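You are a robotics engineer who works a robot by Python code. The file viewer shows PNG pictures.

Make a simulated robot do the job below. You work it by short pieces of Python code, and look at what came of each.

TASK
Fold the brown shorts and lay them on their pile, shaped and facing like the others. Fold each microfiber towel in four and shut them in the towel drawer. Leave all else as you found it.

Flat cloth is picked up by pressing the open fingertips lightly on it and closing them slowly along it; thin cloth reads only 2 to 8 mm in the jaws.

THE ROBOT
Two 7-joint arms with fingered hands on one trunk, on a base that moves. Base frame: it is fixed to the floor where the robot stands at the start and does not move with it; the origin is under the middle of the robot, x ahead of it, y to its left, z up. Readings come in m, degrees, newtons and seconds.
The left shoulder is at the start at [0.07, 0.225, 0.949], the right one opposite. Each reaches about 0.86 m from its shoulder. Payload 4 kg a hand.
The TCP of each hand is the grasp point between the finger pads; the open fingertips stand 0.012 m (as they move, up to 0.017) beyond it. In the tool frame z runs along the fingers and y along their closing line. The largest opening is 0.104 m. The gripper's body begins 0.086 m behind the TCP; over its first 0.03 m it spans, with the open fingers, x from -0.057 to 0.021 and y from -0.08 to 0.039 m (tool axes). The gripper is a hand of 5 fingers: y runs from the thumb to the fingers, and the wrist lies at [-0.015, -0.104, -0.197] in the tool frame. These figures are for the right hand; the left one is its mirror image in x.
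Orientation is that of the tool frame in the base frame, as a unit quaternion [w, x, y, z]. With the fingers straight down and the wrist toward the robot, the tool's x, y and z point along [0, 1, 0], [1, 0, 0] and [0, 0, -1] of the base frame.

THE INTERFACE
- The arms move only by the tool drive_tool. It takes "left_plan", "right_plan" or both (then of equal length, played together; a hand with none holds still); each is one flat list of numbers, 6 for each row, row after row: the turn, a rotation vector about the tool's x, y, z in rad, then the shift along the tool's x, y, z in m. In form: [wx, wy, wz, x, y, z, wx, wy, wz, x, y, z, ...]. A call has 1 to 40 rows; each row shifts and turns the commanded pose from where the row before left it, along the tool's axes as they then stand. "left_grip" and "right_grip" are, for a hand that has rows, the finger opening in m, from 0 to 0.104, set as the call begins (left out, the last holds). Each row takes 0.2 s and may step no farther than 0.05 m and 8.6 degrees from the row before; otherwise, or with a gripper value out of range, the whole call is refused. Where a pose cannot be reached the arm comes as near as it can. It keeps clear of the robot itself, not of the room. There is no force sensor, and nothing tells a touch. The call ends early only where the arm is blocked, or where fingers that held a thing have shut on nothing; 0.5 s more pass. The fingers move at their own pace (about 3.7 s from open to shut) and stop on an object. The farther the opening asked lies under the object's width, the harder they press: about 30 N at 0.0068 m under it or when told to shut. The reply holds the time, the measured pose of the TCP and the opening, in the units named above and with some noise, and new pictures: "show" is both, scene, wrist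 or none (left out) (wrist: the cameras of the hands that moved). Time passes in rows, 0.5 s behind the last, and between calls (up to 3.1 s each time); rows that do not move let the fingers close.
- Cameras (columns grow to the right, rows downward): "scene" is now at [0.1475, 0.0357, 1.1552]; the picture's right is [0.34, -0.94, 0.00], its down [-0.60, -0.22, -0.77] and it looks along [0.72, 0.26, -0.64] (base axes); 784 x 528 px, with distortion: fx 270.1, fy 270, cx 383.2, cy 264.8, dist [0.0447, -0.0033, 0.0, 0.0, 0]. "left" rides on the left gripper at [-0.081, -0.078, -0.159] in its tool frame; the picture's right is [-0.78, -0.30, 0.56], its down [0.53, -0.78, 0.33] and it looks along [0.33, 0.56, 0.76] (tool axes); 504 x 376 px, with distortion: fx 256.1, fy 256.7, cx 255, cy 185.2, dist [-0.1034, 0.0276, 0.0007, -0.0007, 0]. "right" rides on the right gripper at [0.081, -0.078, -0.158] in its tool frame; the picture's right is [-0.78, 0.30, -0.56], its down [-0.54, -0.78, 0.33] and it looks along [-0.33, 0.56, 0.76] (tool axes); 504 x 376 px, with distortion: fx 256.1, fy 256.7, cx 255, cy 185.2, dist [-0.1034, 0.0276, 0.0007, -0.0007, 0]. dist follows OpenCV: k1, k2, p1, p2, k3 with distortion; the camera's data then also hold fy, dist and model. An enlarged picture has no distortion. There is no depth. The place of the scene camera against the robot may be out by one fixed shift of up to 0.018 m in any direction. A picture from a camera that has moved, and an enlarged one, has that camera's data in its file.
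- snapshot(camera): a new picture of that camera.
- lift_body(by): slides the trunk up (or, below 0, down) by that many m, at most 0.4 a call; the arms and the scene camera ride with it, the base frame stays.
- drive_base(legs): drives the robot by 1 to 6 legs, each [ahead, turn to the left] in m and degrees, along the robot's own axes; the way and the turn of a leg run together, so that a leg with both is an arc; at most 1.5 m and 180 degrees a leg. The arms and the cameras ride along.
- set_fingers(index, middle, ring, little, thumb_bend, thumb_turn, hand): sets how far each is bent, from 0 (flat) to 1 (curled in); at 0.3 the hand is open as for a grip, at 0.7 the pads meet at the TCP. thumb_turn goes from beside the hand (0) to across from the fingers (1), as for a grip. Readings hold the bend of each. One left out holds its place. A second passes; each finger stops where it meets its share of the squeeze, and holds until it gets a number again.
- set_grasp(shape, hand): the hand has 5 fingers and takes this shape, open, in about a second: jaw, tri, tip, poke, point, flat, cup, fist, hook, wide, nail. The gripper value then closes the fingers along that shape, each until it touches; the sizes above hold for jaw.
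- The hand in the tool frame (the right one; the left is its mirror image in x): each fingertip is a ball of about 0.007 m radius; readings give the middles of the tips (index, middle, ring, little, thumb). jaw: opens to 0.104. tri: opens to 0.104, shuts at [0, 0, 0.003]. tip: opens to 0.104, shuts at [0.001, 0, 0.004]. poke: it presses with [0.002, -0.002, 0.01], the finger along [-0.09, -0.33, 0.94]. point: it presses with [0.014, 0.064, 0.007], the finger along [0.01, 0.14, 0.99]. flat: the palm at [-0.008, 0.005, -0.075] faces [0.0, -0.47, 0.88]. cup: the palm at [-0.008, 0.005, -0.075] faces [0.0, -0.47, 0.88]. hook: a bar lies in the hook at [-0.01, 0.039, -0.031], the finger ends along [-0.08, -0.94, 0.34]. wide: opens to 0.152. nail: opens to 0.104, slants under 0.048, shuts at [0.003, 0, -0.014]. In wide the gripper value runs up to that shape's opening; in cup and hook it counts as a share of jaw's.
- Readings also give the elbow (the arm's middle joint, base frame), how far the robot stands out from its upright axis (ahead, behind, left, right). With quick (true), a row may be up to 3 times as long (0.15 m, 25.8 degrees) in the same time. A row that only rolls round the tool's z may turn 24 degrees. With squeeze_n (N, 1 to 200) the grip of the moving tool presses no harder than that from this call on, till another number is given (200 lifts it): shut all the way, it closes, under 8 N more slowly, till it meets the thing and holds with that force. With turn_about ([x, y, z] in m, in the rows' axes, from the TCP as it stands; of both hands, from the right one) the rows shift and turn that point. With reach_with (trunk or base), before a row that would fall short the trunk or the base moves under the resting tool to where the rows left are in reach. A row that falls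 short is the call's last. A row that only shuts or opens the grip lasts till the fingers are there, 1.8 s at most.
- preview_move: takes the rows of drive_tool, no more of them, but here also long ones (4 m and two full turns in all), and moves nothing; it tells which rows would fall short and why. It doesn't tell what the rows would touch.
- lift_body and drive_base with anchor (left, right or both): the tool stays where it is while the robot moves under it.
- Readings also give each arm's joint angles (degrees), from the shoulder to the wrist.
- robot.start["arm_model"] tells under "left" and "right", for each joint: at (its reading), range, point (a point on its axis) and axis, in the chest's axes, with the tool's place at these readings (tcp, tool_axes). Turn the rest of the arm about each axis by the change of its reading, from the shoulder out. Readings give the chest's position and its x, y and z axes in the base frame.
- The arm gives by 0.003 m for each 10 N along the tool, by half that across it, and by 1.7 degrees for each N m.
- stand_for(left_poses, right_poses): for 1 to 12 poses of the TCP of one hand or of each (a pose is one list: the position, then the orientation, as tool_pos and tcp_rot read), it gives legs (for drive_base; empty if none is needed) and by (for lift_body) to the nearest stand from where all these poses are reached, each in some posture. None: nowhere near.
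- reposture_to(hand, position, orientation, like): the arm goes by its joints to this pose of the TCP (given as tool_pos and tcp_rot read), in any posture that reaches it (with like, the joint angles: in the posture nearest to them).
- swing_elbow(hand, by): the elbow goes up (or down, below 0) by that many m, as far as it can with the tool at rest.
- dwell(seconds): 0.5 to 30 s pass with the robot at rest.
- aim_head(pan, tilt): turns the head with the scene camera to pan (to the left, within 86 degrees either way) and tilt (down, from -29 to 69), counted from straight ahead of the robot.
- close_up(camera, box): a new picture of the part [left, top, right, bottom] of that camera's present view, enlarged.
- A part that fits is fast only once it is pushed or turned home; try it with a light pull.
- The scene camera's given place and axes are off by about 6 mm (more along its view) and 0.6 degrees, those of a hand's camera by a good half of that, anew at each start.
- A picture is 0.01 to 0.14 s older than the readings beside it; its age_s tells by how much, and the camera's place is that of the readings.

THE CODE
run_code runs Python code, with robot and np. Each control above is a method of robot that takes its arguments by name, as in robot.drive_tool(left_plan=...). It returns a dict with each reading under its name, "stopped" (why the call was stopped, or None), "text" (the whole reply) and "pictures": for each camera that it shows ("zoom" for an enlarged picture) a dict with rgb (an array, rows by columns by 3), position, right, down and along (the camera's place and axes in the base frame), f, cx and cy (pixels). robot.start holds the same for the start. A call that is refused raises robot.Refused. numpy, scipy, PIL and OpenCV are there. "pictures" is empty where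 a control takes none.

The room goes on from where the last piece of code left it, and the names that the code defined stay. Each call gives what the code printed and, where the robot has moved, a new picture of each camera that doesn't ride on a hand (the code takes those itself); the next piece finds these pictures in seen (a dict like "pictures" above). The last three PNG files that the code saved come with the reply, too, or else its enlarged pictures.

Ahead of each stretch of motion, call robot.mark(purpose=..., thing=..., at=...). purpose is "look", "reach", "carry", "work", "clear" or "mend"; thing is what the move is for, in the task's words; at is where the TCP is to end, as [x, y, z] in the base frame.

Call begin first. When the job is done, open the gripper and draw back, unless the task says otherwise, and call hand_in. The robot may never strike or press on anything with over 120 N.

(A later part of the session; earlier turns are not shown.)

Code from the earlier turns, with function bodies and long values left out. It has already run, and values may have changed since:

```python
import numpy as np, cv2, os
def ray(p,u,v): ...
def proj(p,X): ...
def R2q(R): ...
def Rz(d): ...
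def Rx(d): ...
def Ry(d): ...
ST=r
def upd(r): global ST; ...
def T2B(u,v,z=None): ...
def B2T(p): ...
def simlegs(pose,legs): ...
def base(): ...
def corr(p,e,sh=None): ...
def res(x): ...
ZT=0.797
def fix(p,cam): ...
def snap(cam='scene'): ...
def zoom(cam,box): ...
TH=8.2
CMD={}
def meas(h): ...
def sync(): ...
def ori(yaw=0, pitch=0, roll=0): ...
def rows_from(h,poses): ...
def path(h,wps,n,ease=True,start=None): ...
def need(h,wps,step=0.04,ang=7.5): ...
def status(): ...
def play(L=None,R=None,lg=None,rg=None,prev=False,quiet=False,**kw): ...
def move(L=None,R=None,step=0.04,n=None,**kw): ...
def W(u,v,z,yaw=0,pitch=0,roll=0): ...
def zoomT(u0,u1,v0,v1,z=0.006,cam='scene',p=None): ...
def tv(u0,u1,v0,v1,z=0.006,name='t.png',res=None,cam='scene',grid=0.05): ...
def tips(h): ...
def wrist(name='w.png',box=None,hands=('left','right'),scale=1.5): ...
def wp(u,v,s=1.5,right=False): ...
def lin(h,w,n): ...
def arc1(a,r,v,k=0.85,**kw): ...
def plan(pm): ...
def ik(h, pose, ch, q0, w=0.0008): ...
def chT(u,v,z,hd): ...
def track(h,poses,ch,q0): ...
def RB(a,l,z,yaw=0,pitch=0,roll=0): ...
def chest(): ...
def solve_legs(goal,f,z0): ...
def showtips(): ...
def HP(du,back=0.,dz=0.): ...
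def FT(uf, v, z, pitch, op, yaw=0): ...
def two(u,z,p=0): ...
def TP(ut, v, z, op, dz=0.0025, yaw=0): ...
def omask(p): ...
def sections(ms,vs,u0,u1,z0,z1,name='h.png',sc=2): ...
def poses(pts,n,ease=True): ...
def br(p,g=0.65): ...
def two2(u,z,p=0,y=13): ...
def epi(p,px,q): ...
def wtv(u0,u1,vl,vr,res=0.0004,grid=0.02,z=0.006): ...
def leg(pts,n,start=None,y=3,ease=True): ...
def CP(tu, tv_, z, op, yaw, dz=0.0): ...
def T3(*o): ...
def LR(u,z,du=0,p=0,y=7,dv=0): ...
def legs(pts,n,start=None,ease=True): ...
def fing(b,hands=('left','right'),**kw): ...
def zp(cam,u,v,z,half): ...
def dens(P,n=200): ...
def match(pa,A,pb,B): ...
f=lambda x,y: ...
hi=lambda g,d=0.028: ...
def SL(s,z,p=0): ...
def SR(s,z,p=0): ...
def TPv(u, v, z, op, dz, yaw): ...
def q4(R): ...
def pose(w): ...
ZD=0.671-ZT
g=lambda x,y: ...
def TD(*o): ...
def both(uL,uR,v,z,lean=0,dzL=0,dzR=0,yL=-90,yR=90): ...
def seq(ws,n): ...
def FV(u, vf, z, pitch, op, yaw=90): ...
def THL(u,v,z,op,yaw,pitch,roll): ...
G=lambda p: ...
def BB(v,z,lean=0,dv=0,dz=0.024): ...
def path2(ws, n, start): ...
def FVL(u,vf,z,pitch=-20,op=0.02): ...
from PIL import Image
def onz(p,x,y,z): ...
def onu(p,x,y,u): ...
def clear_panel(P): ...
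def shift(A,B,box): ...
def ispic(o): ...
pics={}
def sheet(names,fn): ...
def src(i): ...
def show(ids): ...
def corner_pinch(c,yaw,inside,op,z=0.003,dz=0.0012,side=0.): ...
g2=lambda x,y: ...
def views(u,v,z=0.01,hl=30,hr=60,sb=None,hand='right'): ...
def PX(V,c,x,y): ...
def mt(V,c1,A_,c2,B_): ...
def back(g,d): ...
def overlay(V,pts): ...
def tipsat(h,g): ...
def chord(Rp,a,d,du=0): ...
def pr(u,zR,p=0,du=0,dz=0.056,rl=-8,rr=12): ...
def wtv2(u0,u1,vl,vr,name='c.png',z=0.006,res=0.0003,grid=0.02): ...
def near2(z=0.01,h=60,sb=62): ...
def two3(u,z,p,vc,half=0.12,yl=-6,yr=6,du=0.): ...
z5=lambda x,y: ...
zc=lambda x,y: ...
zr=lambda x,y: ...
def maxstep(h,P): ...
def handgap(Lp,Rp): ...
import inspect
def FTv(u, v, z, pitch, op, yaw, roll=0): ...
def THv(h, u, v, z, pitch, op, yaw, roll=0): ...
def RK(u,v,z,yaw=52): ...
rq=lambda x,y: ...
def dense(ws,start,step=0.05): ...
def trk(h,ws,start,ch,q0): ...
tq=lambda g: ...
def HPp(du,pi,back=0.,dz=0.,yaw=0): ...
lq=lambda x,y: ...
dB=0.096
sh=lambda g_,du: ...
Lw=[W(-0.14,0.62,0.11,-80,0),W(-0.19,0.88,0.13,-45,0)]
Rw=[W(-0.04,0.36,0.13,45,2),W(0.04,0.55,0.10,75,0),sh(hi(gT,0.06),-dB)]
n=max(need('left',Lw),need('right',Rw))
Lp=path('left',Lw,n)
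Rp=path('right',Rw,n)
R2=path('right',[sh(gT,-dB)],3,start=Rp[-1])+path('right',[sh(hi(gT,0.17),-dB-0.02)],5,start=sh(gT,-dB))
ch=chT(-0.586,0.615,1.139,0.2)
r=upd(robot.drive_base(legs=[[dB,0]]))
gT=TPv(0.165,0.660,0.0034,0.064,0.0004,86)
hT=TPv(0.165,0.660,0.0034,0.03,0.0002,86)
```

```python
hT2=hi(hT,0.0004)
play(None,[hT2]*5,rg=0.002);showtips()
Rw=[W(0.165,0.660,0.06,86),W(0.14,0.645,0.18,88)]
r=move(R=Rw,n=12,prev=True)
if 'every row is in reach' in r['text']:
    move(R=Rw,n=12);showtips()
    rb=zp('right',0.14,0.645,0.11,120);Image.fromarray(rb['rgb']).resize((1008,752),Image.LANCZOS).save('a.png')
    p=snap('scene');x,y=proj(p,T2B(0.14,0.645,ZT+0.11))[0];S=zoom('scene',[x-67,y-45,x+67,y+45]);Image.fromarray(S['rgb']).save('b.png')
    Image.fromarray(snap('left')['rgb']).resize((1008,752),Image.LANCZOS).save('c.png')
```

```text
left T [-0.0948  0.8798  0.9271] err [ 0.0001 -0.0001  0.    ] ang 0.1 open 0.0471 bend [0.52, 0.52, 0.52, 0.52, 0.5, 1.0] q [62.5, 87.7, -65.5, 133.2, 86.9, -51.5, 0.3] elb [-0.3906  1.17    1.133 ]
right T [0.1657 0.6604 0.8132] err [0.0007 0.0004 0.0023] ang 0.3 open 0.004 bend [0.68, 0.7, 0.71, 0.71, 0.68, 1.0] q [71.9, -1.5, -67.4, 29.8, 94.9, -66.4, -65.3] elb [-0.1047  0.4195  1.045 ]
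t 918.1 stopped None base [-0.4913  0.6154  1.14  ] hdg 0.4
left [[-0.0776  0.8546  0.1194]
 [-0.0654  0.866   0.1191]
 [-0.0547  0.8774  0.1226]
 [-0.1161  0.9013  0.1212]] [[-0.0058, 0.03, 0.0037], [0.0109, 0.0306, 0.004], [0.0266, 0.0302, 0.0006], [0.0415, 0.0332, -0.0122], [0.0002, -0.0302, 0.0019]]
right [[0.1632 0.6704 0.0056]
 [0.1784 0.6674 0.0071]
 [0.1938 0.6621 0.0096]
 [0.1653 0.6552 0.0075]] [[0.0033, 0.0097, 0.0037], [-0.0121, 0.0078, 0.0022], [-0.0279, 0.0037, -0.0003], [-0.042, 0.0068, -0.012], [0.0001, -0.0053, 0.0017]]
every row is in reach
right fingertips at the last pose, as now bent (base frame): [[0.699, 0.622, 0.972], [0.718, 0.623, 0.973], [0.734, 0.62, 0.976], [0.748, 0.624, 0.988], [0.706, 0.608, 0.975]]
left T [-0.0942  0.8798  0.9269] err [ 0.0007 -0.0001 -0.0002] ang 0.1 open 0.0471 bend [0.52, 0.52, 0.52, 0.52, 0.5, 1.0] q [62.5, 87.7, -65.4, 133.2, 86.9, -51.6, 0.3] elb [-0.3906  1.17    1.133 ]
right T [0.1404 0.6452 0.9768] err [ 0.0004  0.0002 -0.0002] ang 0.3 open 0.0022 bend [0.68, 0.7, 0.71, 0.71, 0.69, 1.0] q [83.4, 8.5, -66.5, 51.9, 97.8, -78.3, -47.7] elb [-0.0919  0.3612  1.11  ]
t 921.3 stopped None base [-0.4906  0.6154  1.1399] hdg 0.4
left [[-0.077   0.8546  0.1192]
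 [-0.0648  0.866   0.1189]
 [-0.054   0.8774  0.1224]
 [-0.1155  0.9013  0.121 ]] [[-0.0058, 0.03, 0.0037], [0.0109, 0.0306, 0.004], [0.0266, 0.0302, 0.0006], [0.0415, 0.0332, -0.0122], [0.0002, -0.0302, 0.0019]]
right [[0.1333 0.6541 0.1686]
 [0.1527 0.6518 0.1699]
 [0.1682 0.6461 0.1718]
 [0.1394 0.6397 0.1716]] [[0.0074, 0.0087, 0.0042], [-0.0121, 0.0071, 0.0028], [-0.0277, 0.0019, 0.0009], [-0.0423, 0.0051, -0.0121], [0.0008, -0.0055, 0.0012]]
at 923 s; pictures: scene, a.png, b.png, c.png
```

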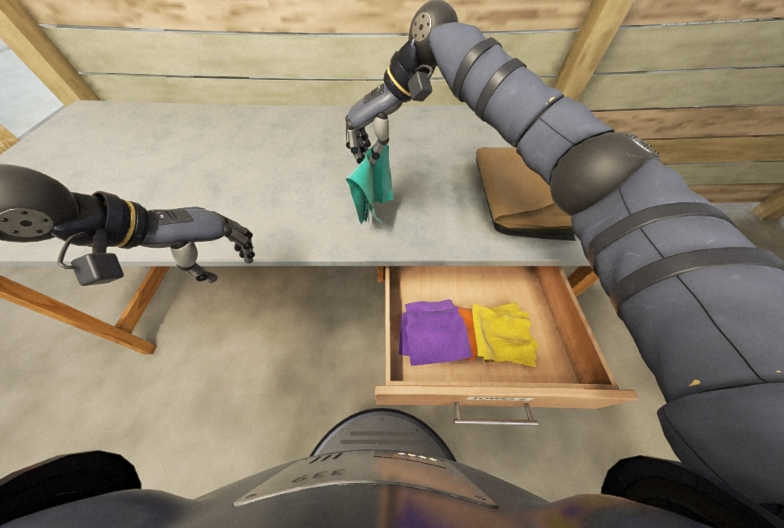

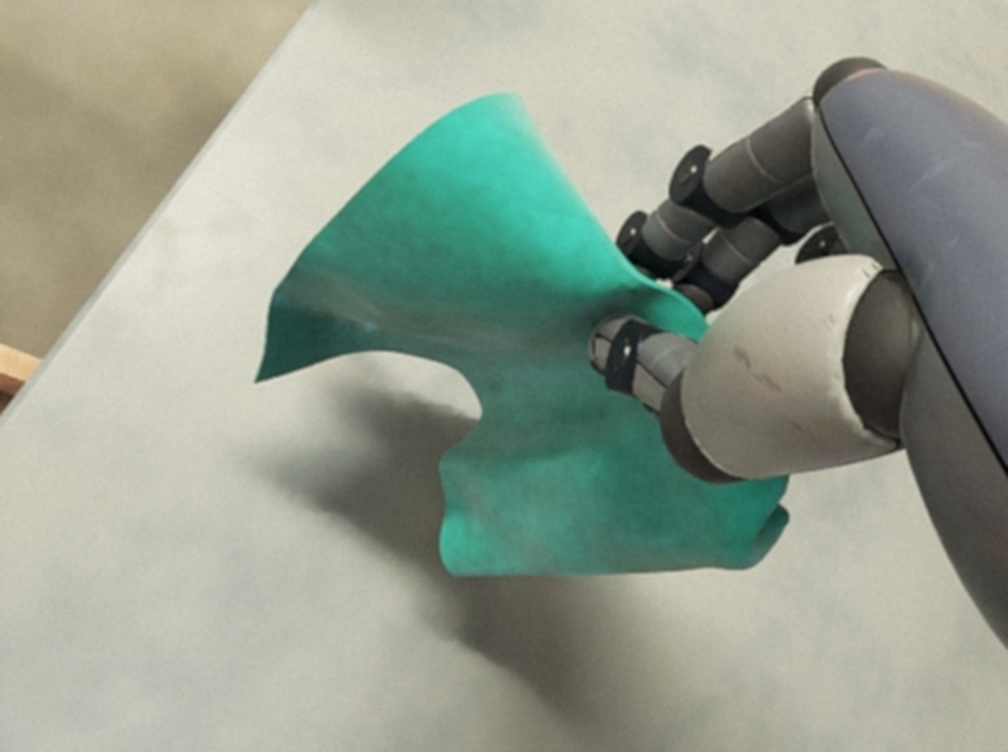

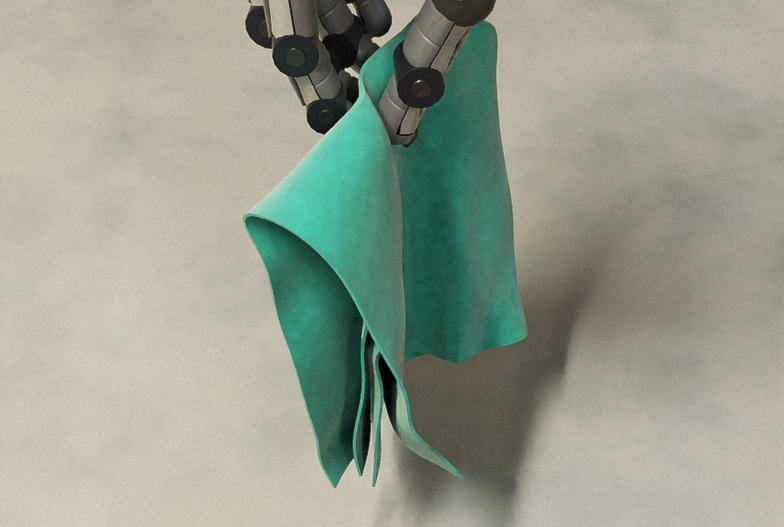

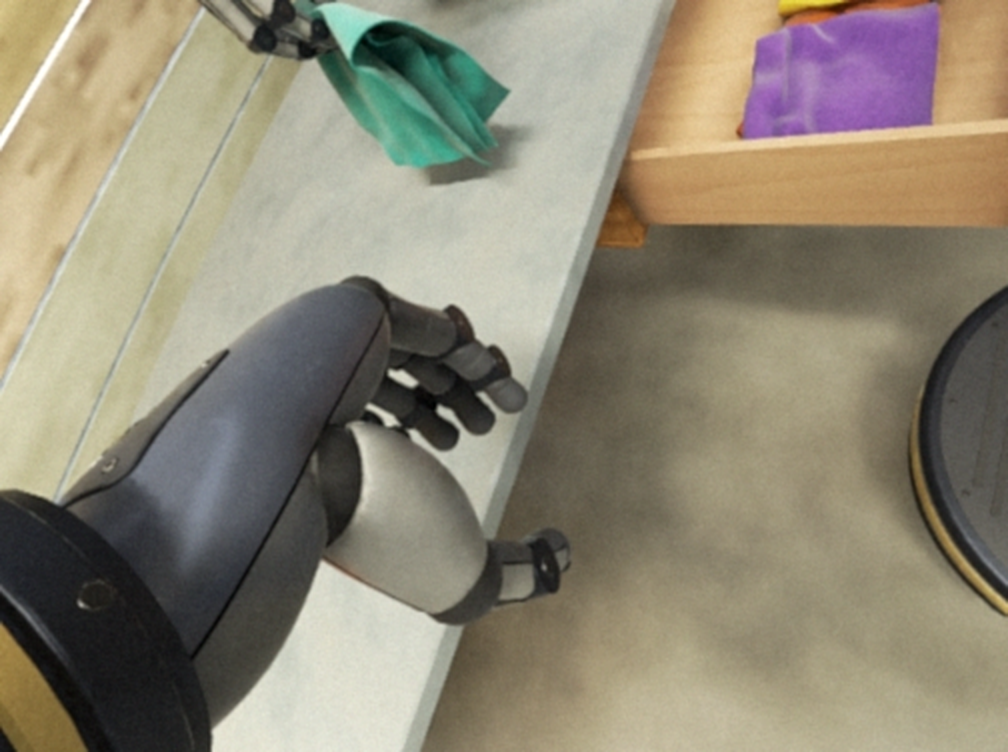

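```python
la=zp('left',0.12,0.645,0.10,50);Image.fromarray(la['rgb']).resize((1008,752),Image.LANCZOS).save('c.png')
rq=lambda x,y:(rb,(x+.5)/2-.5,(y+.5)/2-.5)
print('A',T3((S,463,478),rq(256,382)))
print('far right',T3((S,526,338),rq(450,574)))
print('apex',T3((S,246,215),rq(510,95)))
print('far top',T3((S,490,25),rq(752,566)))
print('mid',T3((S,458,360),rq(441,460)))
print(B2T(CMD['right'][0])-[0,0,ZT])
```

```text
A (array([0.0747, 0.6164, 0.0578]), array([0.0005, 0.0005]))
far right (array([0.1675, 0.5871, 0.0472]), array([0.0035, 0.0035]))
apex (array([0.0871, 0.69  , 0.1722]), array([0.0007, 0.0007]))
far top (array([0.1993, 0.6053, 0.1729]), array([0.0024, 0.0024]))
mid (array([0.1454, 0.6182, 0.0546]), array([0.0017, 0.0017]))
[0.14  0.645 0.18 ]
at 923 s; pictures: c.png
```

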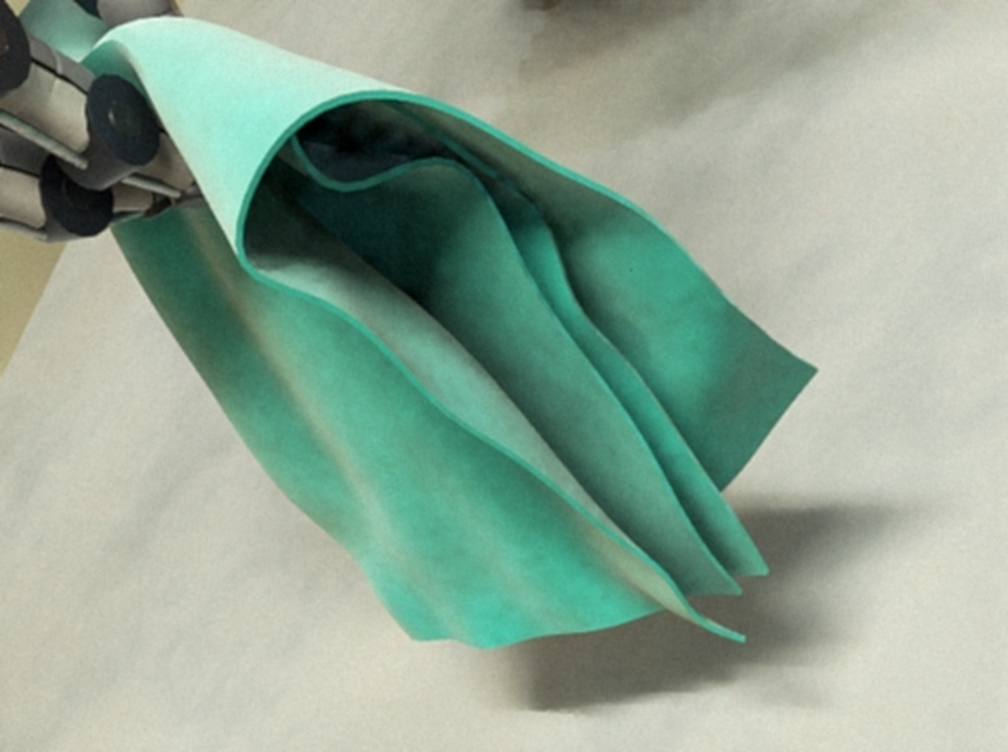

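```python
lq=lambda x,y:(la,(x+.5)/2-.5,(y+.5)/2-.5)
print('A',T3((S,463,478),lq(817,370)))
print('left outer',T3((S,335,488),lq(745,640)))
print('left inner',T3((S,361,476),lq(741,593)))
print('right inner',T3((S,376,487),lq(768,573)))
for nm,px in (('l1',(483,648)),('l2',(415,639))):
    o,d=ray(*lq(*px))
    for vv in (0.66,0.68,0.70):
        # point on the ray at this v
        f=lambda t:B2T(o+d*t)
        ts=np.linspace(0,0.6,601);P=np.array([f(t) for t in ts]);i=np.argmin(abs(P[:,1]-vv));print(nm,(P[i]-[0,0,ZT]).round(3))
```

```text
A (array([0.0711, 0.617 , 0.0636]), array([0.0014, 0.0014]))
left outer (array([0.0843, 0.6693, 0.0434]), array([0.0012, 0.0012]))
left inner (array([0.0881, 0.6588, 0.0465]), array([0.0012, 0.0012]))
right inner (array([0.0839, 0.6526, 0.0447]), array([0.0013, 0.0013]))
l1 [0.188 0.66  0.041]
l1 [0.151 0.68  0.064]
l1 [0.115 0.7   0.087]
l2 [0.209 0.66  0.048]
l2 [0.171 0.68  0.07 ]
l2 [0.133 0.7   0.092]
at 923 s; pictures: none, as the robot has not moved
```

```python
uT=-0.113
Ra=path('right',[W(0.0,0.52,0.18,92),W(-0.095,0.33,0.16,98),W(uT,0.255,ZD+0.225,102),W(uT,0.226,ZD+0.152,102)],24)
Rb=path('right',[W(uT,0.231,ZD+0.132,101,-2),W(uT,0.255,ZD+0.118,98,-6),W(uT,0.288,ZD+0.097,94,-12),W(uT,0.315,ZD+0.076,91,-19),W(uT,0.334,ZD+0.060,90,-25)],16,start=Ra[-1])
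print(maxstep('right',Ra+Rb))
r=play(None,Ra+Rb,prev=True)
if 'every row is in reach' in r['text']:
    robot.mark(purpose='carry',thing='teal microfiber towel',at=[float(x) for x in Rb[-1][0]])
    play(None,Ra);showtips()
    p=snap('scene');x,y=proj(p,T2B(uT,0.27,ZT+ZD+0.07))[0];S=zoom('scene',[x-90,y-60,x+90,y+60]);Image.fromarray(S['rgb']).save('b.png')
    rb=zp('right',uT,0.24,ZD+0.07,120);Image.fromarray(rb['rgb']).resize((1008,752),Image.LANCZOS).save('a.png')
```

```text
(np.float64(2.7), np.float64(0.038))
every row is in reach
right fingertips at the last pose, as now bent (base frame): [[0.493, 0.274, 0.724], [0.512, 0.276, 0.726], [0.528, 0.275, 0.731], [0.541, 0.284, 0.74], [0.5, 0.264, 0.733]]
left T [-0.0944  0.88    0.9269] err [ 0.0005  0.     -0.0002] ang 0.1 open 0.0471 bend [0.52, 0.52, 0.52, 0.52, 0.5, 1.0] q [62.6, 87.7, -65.3, 133.2, 87.0, -51.7, 0.3] elb [-0.3906  1.17    1.132 ]
right T [-0.1125  0.2253  0.823 ] err [ 0.0005 -0.0007 -0.    ] ang 0.3 open 0.0022 bend [0.68, 0.7, 0.71, 0.71, 0.69, 1.0] q [45.9, 82.4, -62.1, 98.2, 120.3, -76.1, -96.1] elb [-0.3689  0.0656  1.103 ]
t 928.3 stopped None base [-0.4907  0.6154  1.139 ] hdg 0.4
left [[-0.0772  0.8547  0.1192]
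 [-0.065   0.8661  0.1189]
 [-0.0542  0.8775  0.1224]
 [-0.1157  0.9014  0.121 ]] [[-0.0058, 0.03, 0.0037], [0.0109, 0.0306, 0.004], [0.0266, 0.0302, 0.0006], [0.0415, 0.0332, -0.0122], [0.0002, -0.0302, 0.0019]]
right [[-0.1215  0.2323  0.0148]
 [-0.1021  0.2348  0.0161]
 [-0.0857  0.2329  0.018 ]
 [-0.1131  0.2199  0.0185]] [[0.0074, 0.0087, 0.0042], [-0.0121, 0.0071, 0.0028], [-0.0277, 0.0019, 0.0009], [-0.0423, 0.0051, -0.0121], [0.0018, -0.0052, 0.0005]]
at 929 s; pictures: scene, b.png, a.png
```

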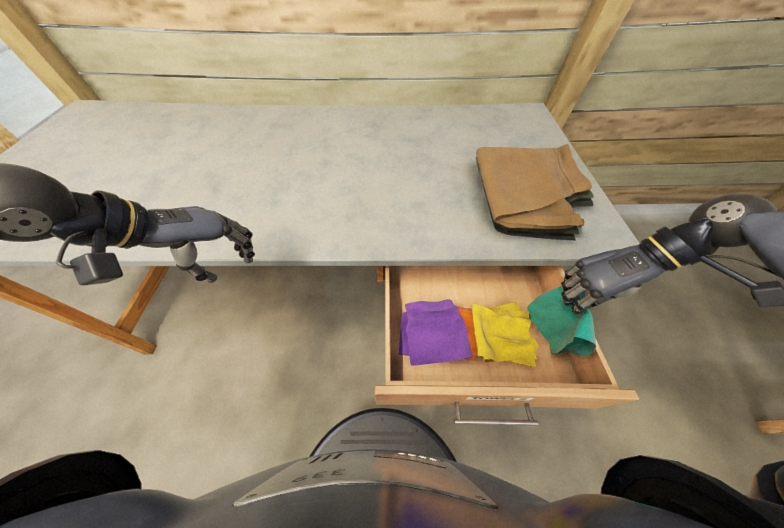

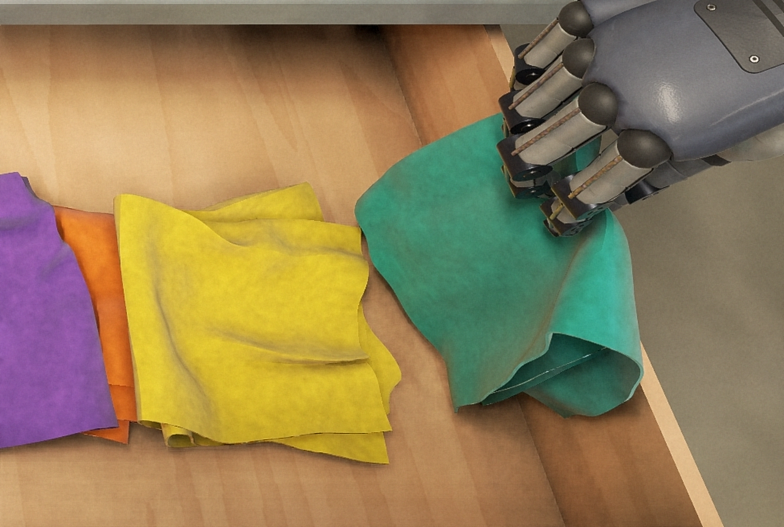

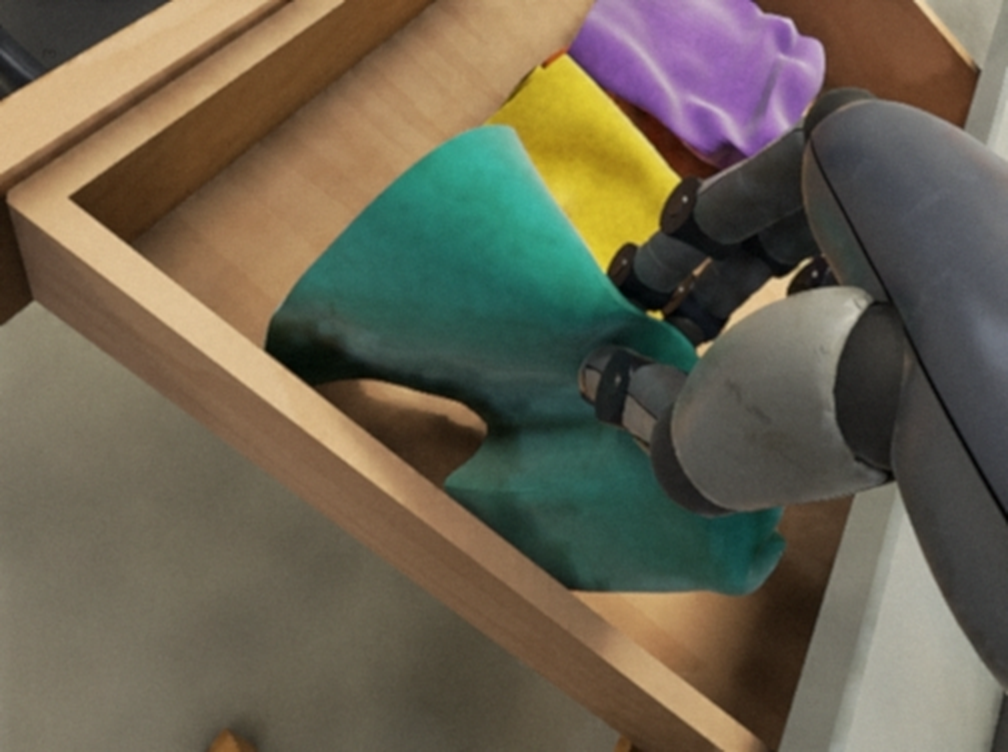

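```python
play(None,Rb);showtips()
p=snap('scene');x,y=proj(p,T2B(uT,0.30,ZT+ZD+0.04))[0];S=zoom('scene',[x-75,y-50,x+75,y+50]);Image.fromarray(S['rgb']).save('b.png')
rb=zp('right',uT,0.30,ZD+0.04,130);Image.fromarray(rb['rgb']).resize((1008,752),Image.LANCZOS).save('a.png')
```

```text
left T [-0.0943  0.8799  0.9269] err [ 0.0006 -0.0001 -0.0002] ang 0.1 open 0.0471 bend [0.52, 0.52, 0.52, 0.52, 0.5, 1.0] q [62.4, 87.7, -65.5, 133.2, 86.8, -51.5, 0.3] elb [-0.3906  1.17    1.133 ]
right T [-0.1123  0.3335  0.7315] err [ 0.0007 -0.0005  0.0005] ang 0.1 open 0.0022 bend [0.68, 0.7, 0.71, 0.71, 0.69, 1.0] q [47.4, 64.7, -74.7, 114.8, 72.0, -67.1, -41.6] elb [-0.2991  0.101   1.037 ]
t 932.2 stopped None base [-0.4906  0.6154  1.1403] hdg 0.4
left [[-0.0771  0.8546  0.1192]
 [-0.0649  0.866   0.1189]
 [-0.0541  0.8774  0.1224]
 [-0.1156  0.9013  0.121 ]] [[-0.0058, 0.03, 0.0037], [0.0109, 0.0306, 0.004], [0.0266, 0.0302, 0.0006], [0.0415, 0.0332, -0.0122], [0.0002, -0.0302, 0.0019]]
right [[-0.1197  0.3396 -0.08  ]
 [-0.1002  0.3388 -0.0781]
 [-0.0846  0.3349 -0.0741]
 [-0.1141  0.3286 -0.0708]] [[0.0074, 0.0087, 0.0042], [-0.0121, 0.0071, 0.0028], [-0.0277, 0.0019, 0.0009], [-0.0423, 0.0051, -0.0121], [0.0018, -0.0052, 0.0005]]
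at 932 s; pictures: scene, b.png, a.png
```

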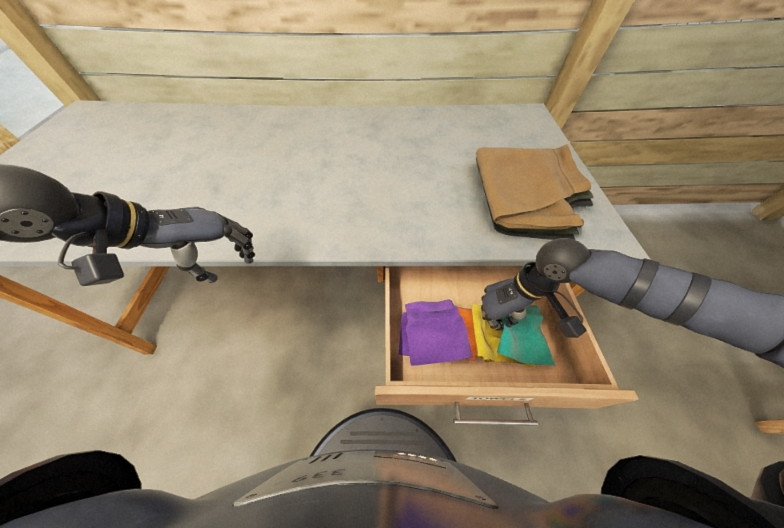

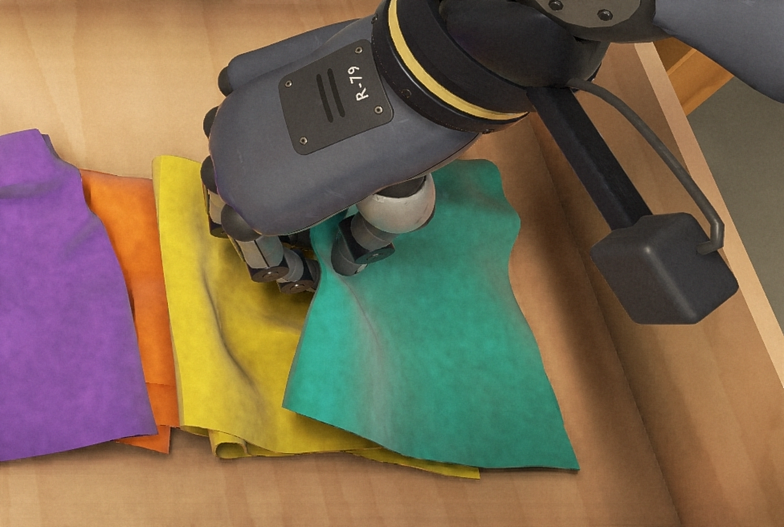

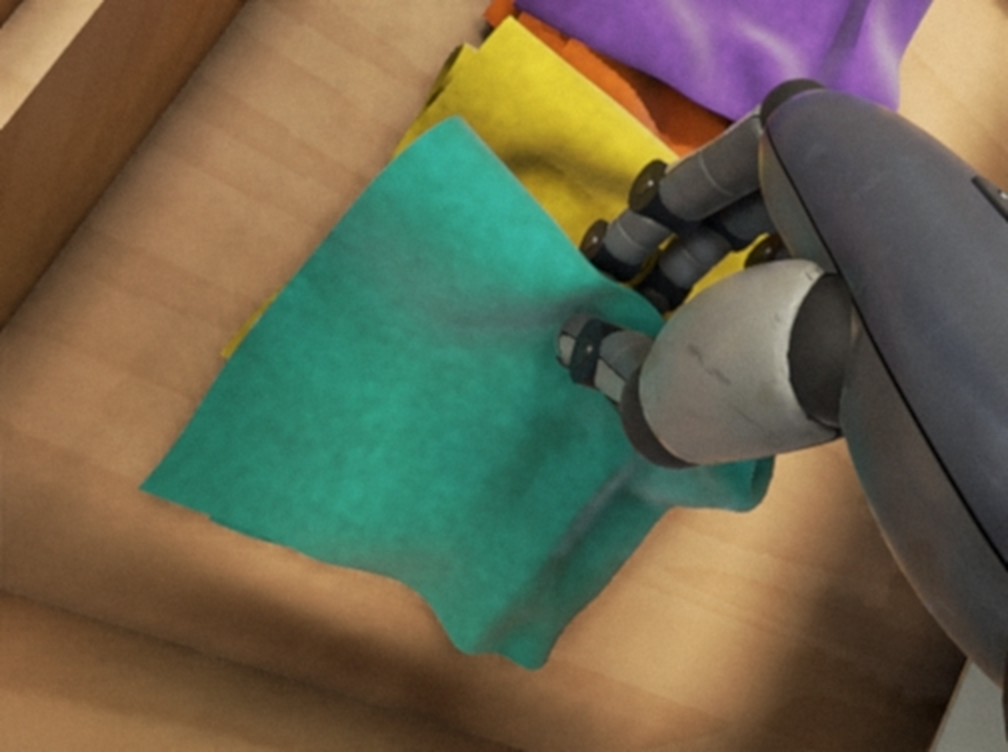

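```python
R0=path('right',[W(uT,0.345,ZD+0.055,102,-36)],5)
r=play(None,R0,prev=True)
if 'every row is in reach' in r['text']:
    play(None,R0);showtips()
    p=snap('scene');x,y=proj(p,T2B(uT,0.30,ZT+ZD+0.04))[0];S=zoom('scene',[x-75,y-50,x+75,y+50]);Image.fromarray(S['rgb']).save('b.png')
    rb=zp('right',uT,0.30,ZD+0.04,130);Image.fromarray(rb['rgb']).resize((1008,752),Image.LANCZOS).save('a.png')
```

```text
every row is in reach
right fingertips at the last pose, as now bent (base frame): [[0.491, 0.282, 0.718], [0.509, 0.288, 0.72], [0.525, 0.291, 0.725], [0.534, 0.305, 0.733], [0.499, 0.275, 0.729]]
left T [-0.0942  0.8799  0.9268] err [ 0.0007 -0.     -0.0003] ang 0.1 open 0.0471 bend [0.52, 0.52, 0.52, 0.52, 0.5, 1.0] q [62.4, 87.7, -65.5, 133.2, 86.8, -51.5, 0.3] elb [-0.3906  1.17    1.133 ]
right T [-0.1124  0.3448  0.7267] err [ 0.0006 -0.0002  0.0007] ang 0.2 open 0.0022 bend [0.69, 0.7, 0.71, 0.71, 0.69, 1.0] q [49.8, 57.2, -79.4, 116.7, 60.8, -78.3, -41.6] elb [-0.2674  0.1247  1.017 ]
t 933.5 stopped None base [-0.4906  0.6155  1.1403] hdg 0.4
left [[-0.077   0.8547  0.1191]
 [-0.0648  0.8661  0.1188]
 [-0.054   0.8775  0.1223]
 [-0.1155  0.9014  0.1209]] [[-0.0058, 0.03, 0.0037], [0.0109, 0.0306, 0.004], [0.0266, 0.0302, 0.0006], [0.0415, 0.0332, -0.0122], [0.0002, -0.0302, 0.0019]]
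right [[-0.1206  0.3477 -0.0858]
 [-0.1015  0.3513 -0.0838]
 [-0.0856  0.3516 -0.0792]
 [-0.1132  0.34   -0.0746]] [[0.0074, 0.0087, 0.0042], [-0.0121, 0.0071, 0.0028], [-0.0277, 0.0019, 0.0009], [-0.0423, 0.0051, -0.0121], [0.0018, -0.0052, 0.0005]]
at 934 s; pictures: scene, b.png, a.png
```

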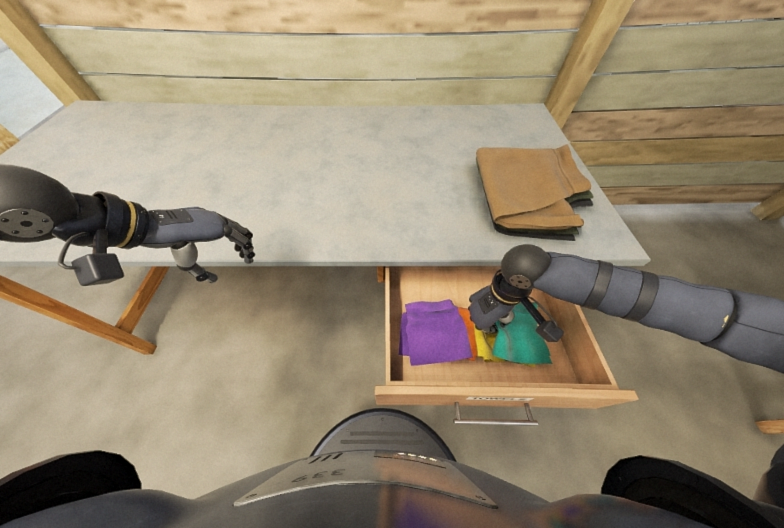

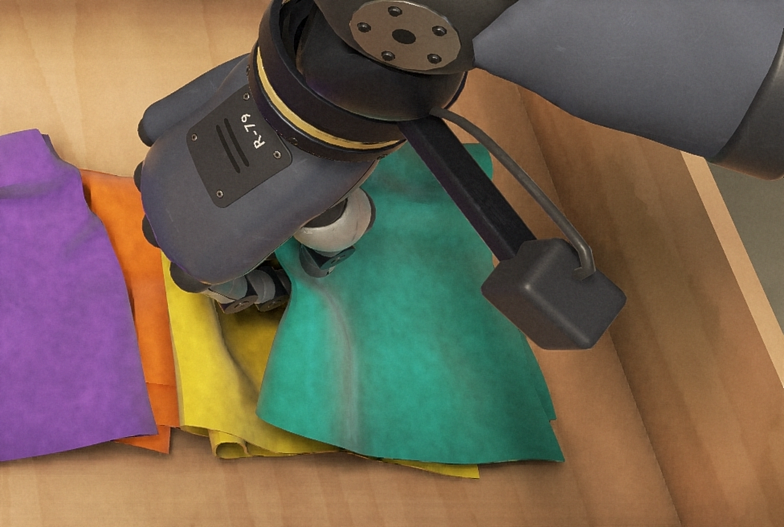

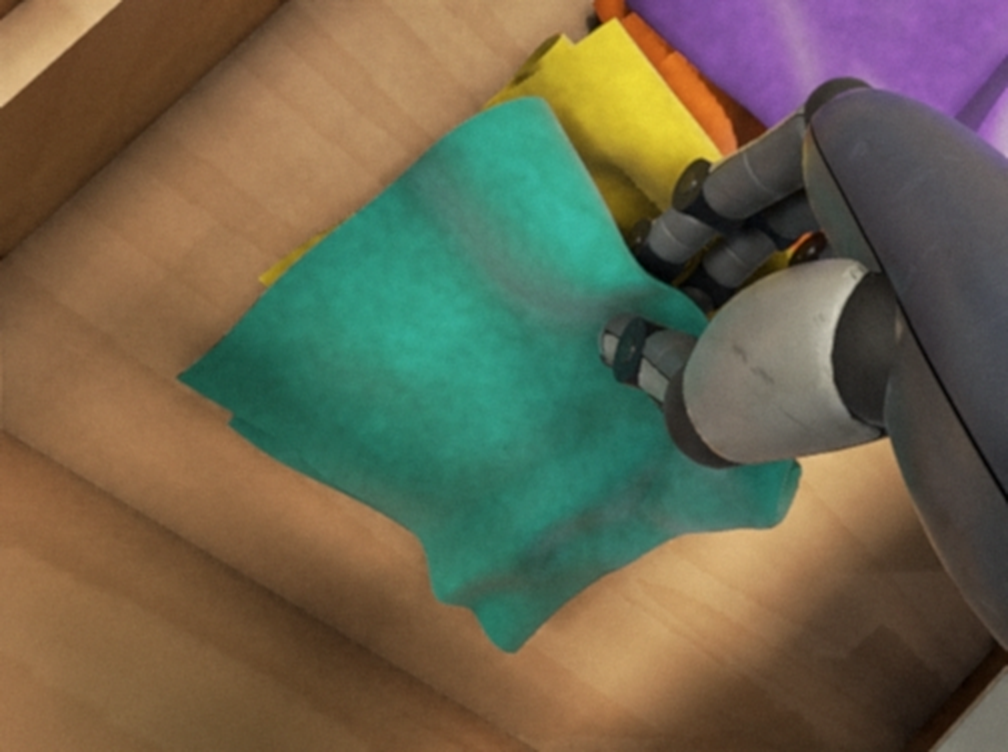

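```python
R1=lin('right',W(uT-0.003,0.362,ZD+0.076,101,-33),7)
R2=path('right',[W(uT-0.005,0.370,ZD+0.112,97,-23),W(uT-0.03,0.33,ZD+0.18,85,-8)],7,False,start=R1[-1])
r=play(None,R1+R2,prev=True)
if 'every row is in reach' in r['text']:
    robot.mark(purpose='clear',thing='teal microfiber towel',at=[float(x) for x in R2[-1][0]])
    play(None,R1+R2,rg=0.046);showtips()
    tv(-0.27,0.02,0.16,0.64,z=ZD+0.02,grid=0.02)
    rb=zp('right',uT,0.31,ZD+0.03,100);Image.fromarray(rb['rgb']).resize((1008,752),Image.LANCZOS).save('a.png')
    p=snap('scene');x,y=proj(p,T2B(uT,0.38,ZT+ZD+0.03))[0];S=zoom('scene',[x-90,y-60,x+90,y+60]);Image.fromarray(S['rgb']).save('b.png')
```

```text
every row is in reach
right fingertips at the last pose, as now bent (base frame): [[0.464, 0.269, 0.847], [0.483, 0.268, 0.848], [0.499, 0.265, 0.852], [0.513, 0.27, 0.863], [0.47, 0.256, 0.852]]
left T [-0.0946  0.8799  0.927 ] err [ 0.0003 -0.     -0.0001] ang 0.1 open 0.0471 bend [0.52, 0.52, 0.52, 0.52, 0.5, 1.0] q [62.4, 87.7, -65.5, 133.2, 86.9, -51.5, 0.3] elb [-0.3906  1.17    1.133 ]
right T [-0.1421  0.3298  0.8526] err [ 0.0009 -0.0002  0.0016] ang 0.2 open 0.0462 bend [0.52, 0.52, 0.53, 0.52, 0.52, 1.0] q [49.1, 84.3, -62.9, 126.1, 100.7, -61.1, -50.3] elb [-0.3751  0.0645  1.114 ]
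t 936.8 stopped None base [-0.491   0.6153  1.1402] hdg 0.4
left [[-0.0774  0.8546  0.1193]
 [-0.0652  0.866   0.119 ]
 [-0.0544  0.8774  0.1225]
 [-0.1159  0.9013  0.1211]] [[-0.0058, 0.03, 0.0037], [0.0109, 0.0306, 0.004], [0.0266, 0.0302, 0.0006], [0.0415, 0.0332, -0.0122], [0.0002, -0.0302, 0.0019]]
right [[-0.1453  0.359   0.0405]
 [-0.1281  0.3575  0.0402]
 [-0.1126  0.357   0.0444]
 [-0.1449  0.2993  0.05  ]] [[0.0058, 0.0296, 0.0039], [-0.0114, 0.0297, 0.0043], [-0.0269, 0.03, 0.0], [-0.0421, 0.0338, -0.0122], [0.0001, -0.0306, 0.003]]
at 937 s; pictures: scene, t.png, a.png, b.png
```

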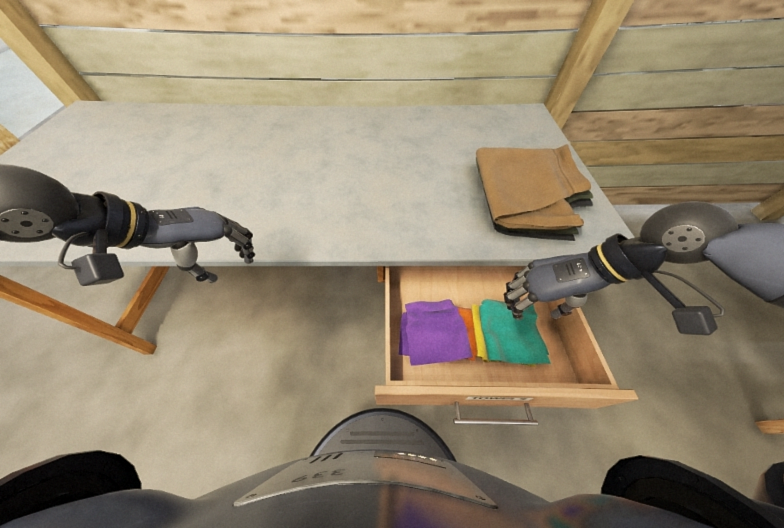

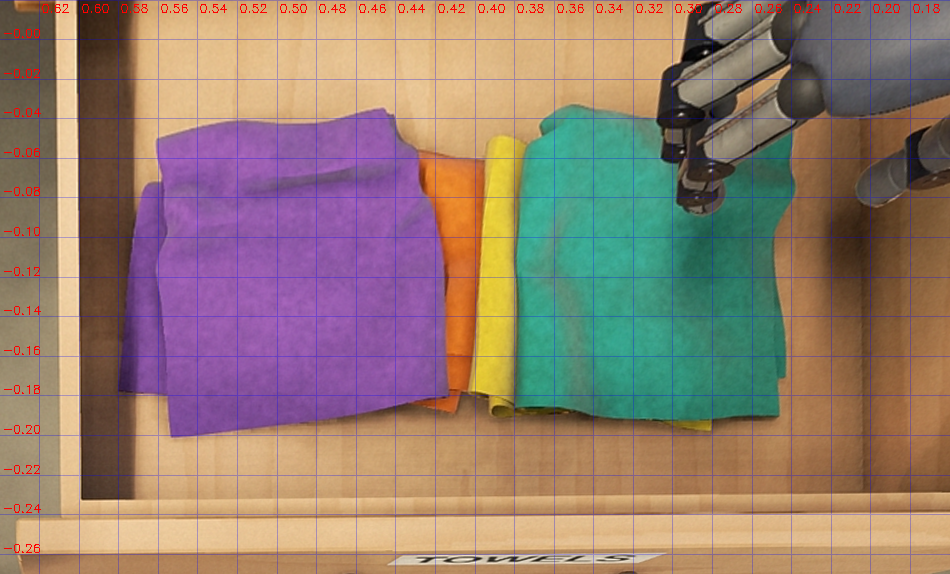

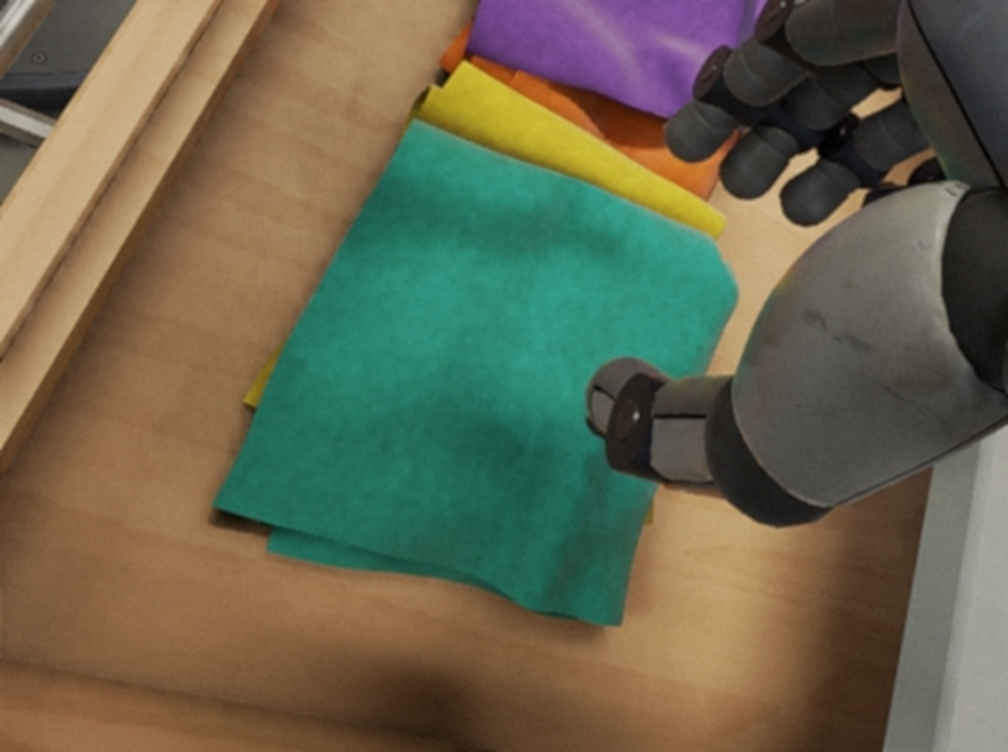

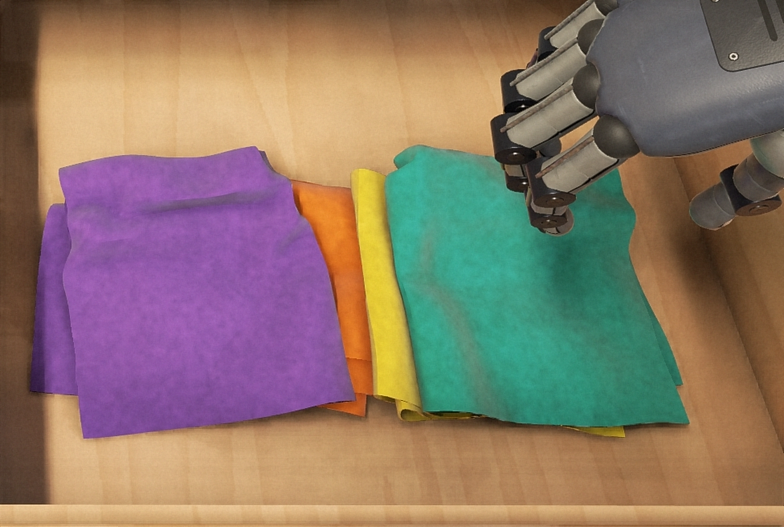

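```python
rq=lambda x,y:(rb,(x+.5)/2-.5,(y+.5)/2-.5)
for nm,s_,w_ in [('teal near-left',(423,411),(415,121)),('teal near-right',(689,423),(215,508)),('teal far-left',(412,146),(738,290)),('yellow near-left',(375,395),(467,61)),('yellow far-left',(355,170),(724,222)),('purple near-right',(354,400),(470,52))]:
    X,e=T3((S,*s_),rq(*w_));print(nm,X,'over floor %.3f'%(X[2]-ZD),e)
la=snap('left');Image.fromarray(la['rgb']).resize((1008,752),Image.LANCZOS).save('c.png')
import glob,os
fs=sorted(glob.glob('*.png'))+sorted(glob.glob('/tmp/**/*scene*.png',recursive=True));print(len(fs),fs[:10],os.getcwd())
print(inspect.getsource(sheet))
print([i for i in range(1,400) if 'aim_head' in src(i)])
```

```text
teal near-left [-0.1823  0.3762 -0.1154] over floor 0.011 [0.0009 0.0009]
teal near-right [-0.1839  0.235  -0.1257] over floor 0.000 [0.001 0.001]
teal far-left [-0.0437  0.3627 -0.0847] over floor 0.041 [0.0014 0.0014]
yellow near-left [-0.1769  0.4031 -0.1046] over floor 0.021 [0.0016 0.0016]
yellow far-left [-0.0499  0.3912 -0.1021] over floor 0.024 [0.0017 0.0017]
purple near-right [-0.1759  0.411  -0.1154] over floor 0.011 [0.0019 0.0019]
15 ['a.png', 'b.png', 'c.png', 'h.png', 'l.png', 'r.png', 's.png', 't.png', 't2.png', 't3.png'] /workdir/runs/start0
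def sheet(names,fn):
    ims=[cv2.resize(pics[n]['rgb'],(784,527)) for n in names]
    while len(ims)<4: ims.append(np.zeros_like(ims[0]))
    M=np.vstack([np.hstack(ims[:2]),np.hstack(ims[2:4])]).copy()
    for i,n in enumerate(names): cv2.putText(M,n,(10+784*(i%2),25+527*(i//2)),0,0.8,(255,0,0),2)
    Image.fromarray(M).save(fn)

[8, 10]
at 937 s; pictures: c.png
```

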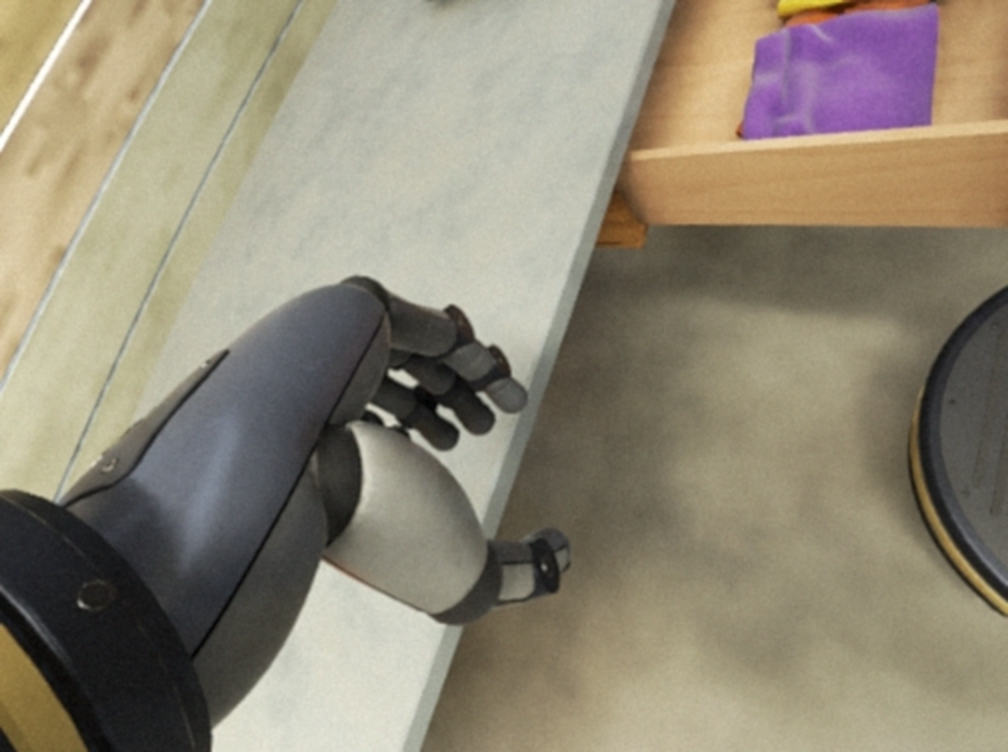

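```python
print(list(pics.keys())[:120])
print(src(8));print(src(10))
Image.fromarray(robot.start['pictures']['scene']['rgb']).resize((1176,792),Image.LANCZOS).save('a.png')
Image.fromarray(snap('scene')['rgb']).resize((1176,792),Image.LANCZOS).save('b.png')
```

```text
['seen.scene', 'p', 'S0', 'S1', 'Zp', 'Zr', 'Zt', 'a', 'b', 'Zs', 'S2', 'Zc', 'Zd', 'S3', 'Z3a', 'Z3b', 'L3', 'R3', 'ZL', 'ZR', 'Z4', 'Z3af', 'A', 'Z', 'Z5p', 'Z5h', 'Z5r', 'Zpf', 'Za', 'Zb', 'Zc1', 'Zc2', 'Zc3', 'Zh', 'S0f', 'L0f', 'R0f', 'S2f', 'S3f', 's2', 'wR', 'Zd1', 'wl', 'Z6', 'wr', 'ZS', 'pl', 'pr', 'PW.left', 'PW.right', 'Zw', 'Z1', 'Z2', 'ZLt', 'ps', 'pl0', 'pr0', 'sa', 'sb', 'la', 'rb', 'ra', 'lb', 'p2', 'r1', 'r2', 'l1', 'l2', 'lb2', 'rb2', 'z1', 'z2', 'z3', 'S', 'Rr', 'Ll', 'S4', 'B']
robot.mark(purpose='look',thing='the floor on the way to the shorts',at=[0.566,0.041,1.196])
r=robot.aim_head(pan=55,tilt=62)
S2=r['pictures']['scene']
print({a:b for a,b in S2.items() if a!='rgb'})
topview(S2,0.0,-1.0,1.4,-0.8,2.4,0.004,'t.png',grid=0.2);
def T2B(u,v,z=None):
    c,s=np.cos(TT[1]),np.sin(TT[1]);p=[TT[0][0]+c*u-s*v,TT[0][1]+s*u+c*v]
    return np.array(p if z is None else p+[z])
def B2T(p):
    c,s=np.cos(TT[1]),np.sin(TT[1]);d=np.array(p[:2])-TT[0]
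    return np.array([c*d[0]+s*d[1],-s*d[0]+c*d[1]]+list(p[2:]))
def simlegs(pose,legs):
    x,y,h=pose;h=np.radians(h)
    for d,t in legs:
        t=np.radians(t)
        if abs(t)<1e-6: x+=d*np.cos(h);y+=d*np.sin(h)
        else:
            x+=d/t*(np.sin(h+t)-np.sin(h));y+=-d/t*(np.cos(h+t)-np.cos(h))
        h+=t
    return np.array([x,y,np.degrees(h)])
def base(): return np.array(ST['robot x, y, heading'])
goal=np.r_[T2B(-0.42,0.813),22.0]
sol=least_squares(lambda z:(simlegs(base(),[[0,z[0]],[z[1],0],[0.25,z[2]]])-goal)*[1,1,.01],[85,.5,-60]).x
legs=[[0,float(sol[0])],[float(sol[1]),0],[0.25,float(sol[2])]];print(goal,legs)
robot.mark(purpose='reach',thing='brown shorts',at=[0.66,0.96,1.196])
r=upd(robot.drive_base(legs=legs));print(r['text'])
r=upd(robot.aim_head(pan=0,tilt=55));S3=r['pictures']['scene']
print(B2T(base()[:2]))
at 937 s; pictures: a.png, b.png
```

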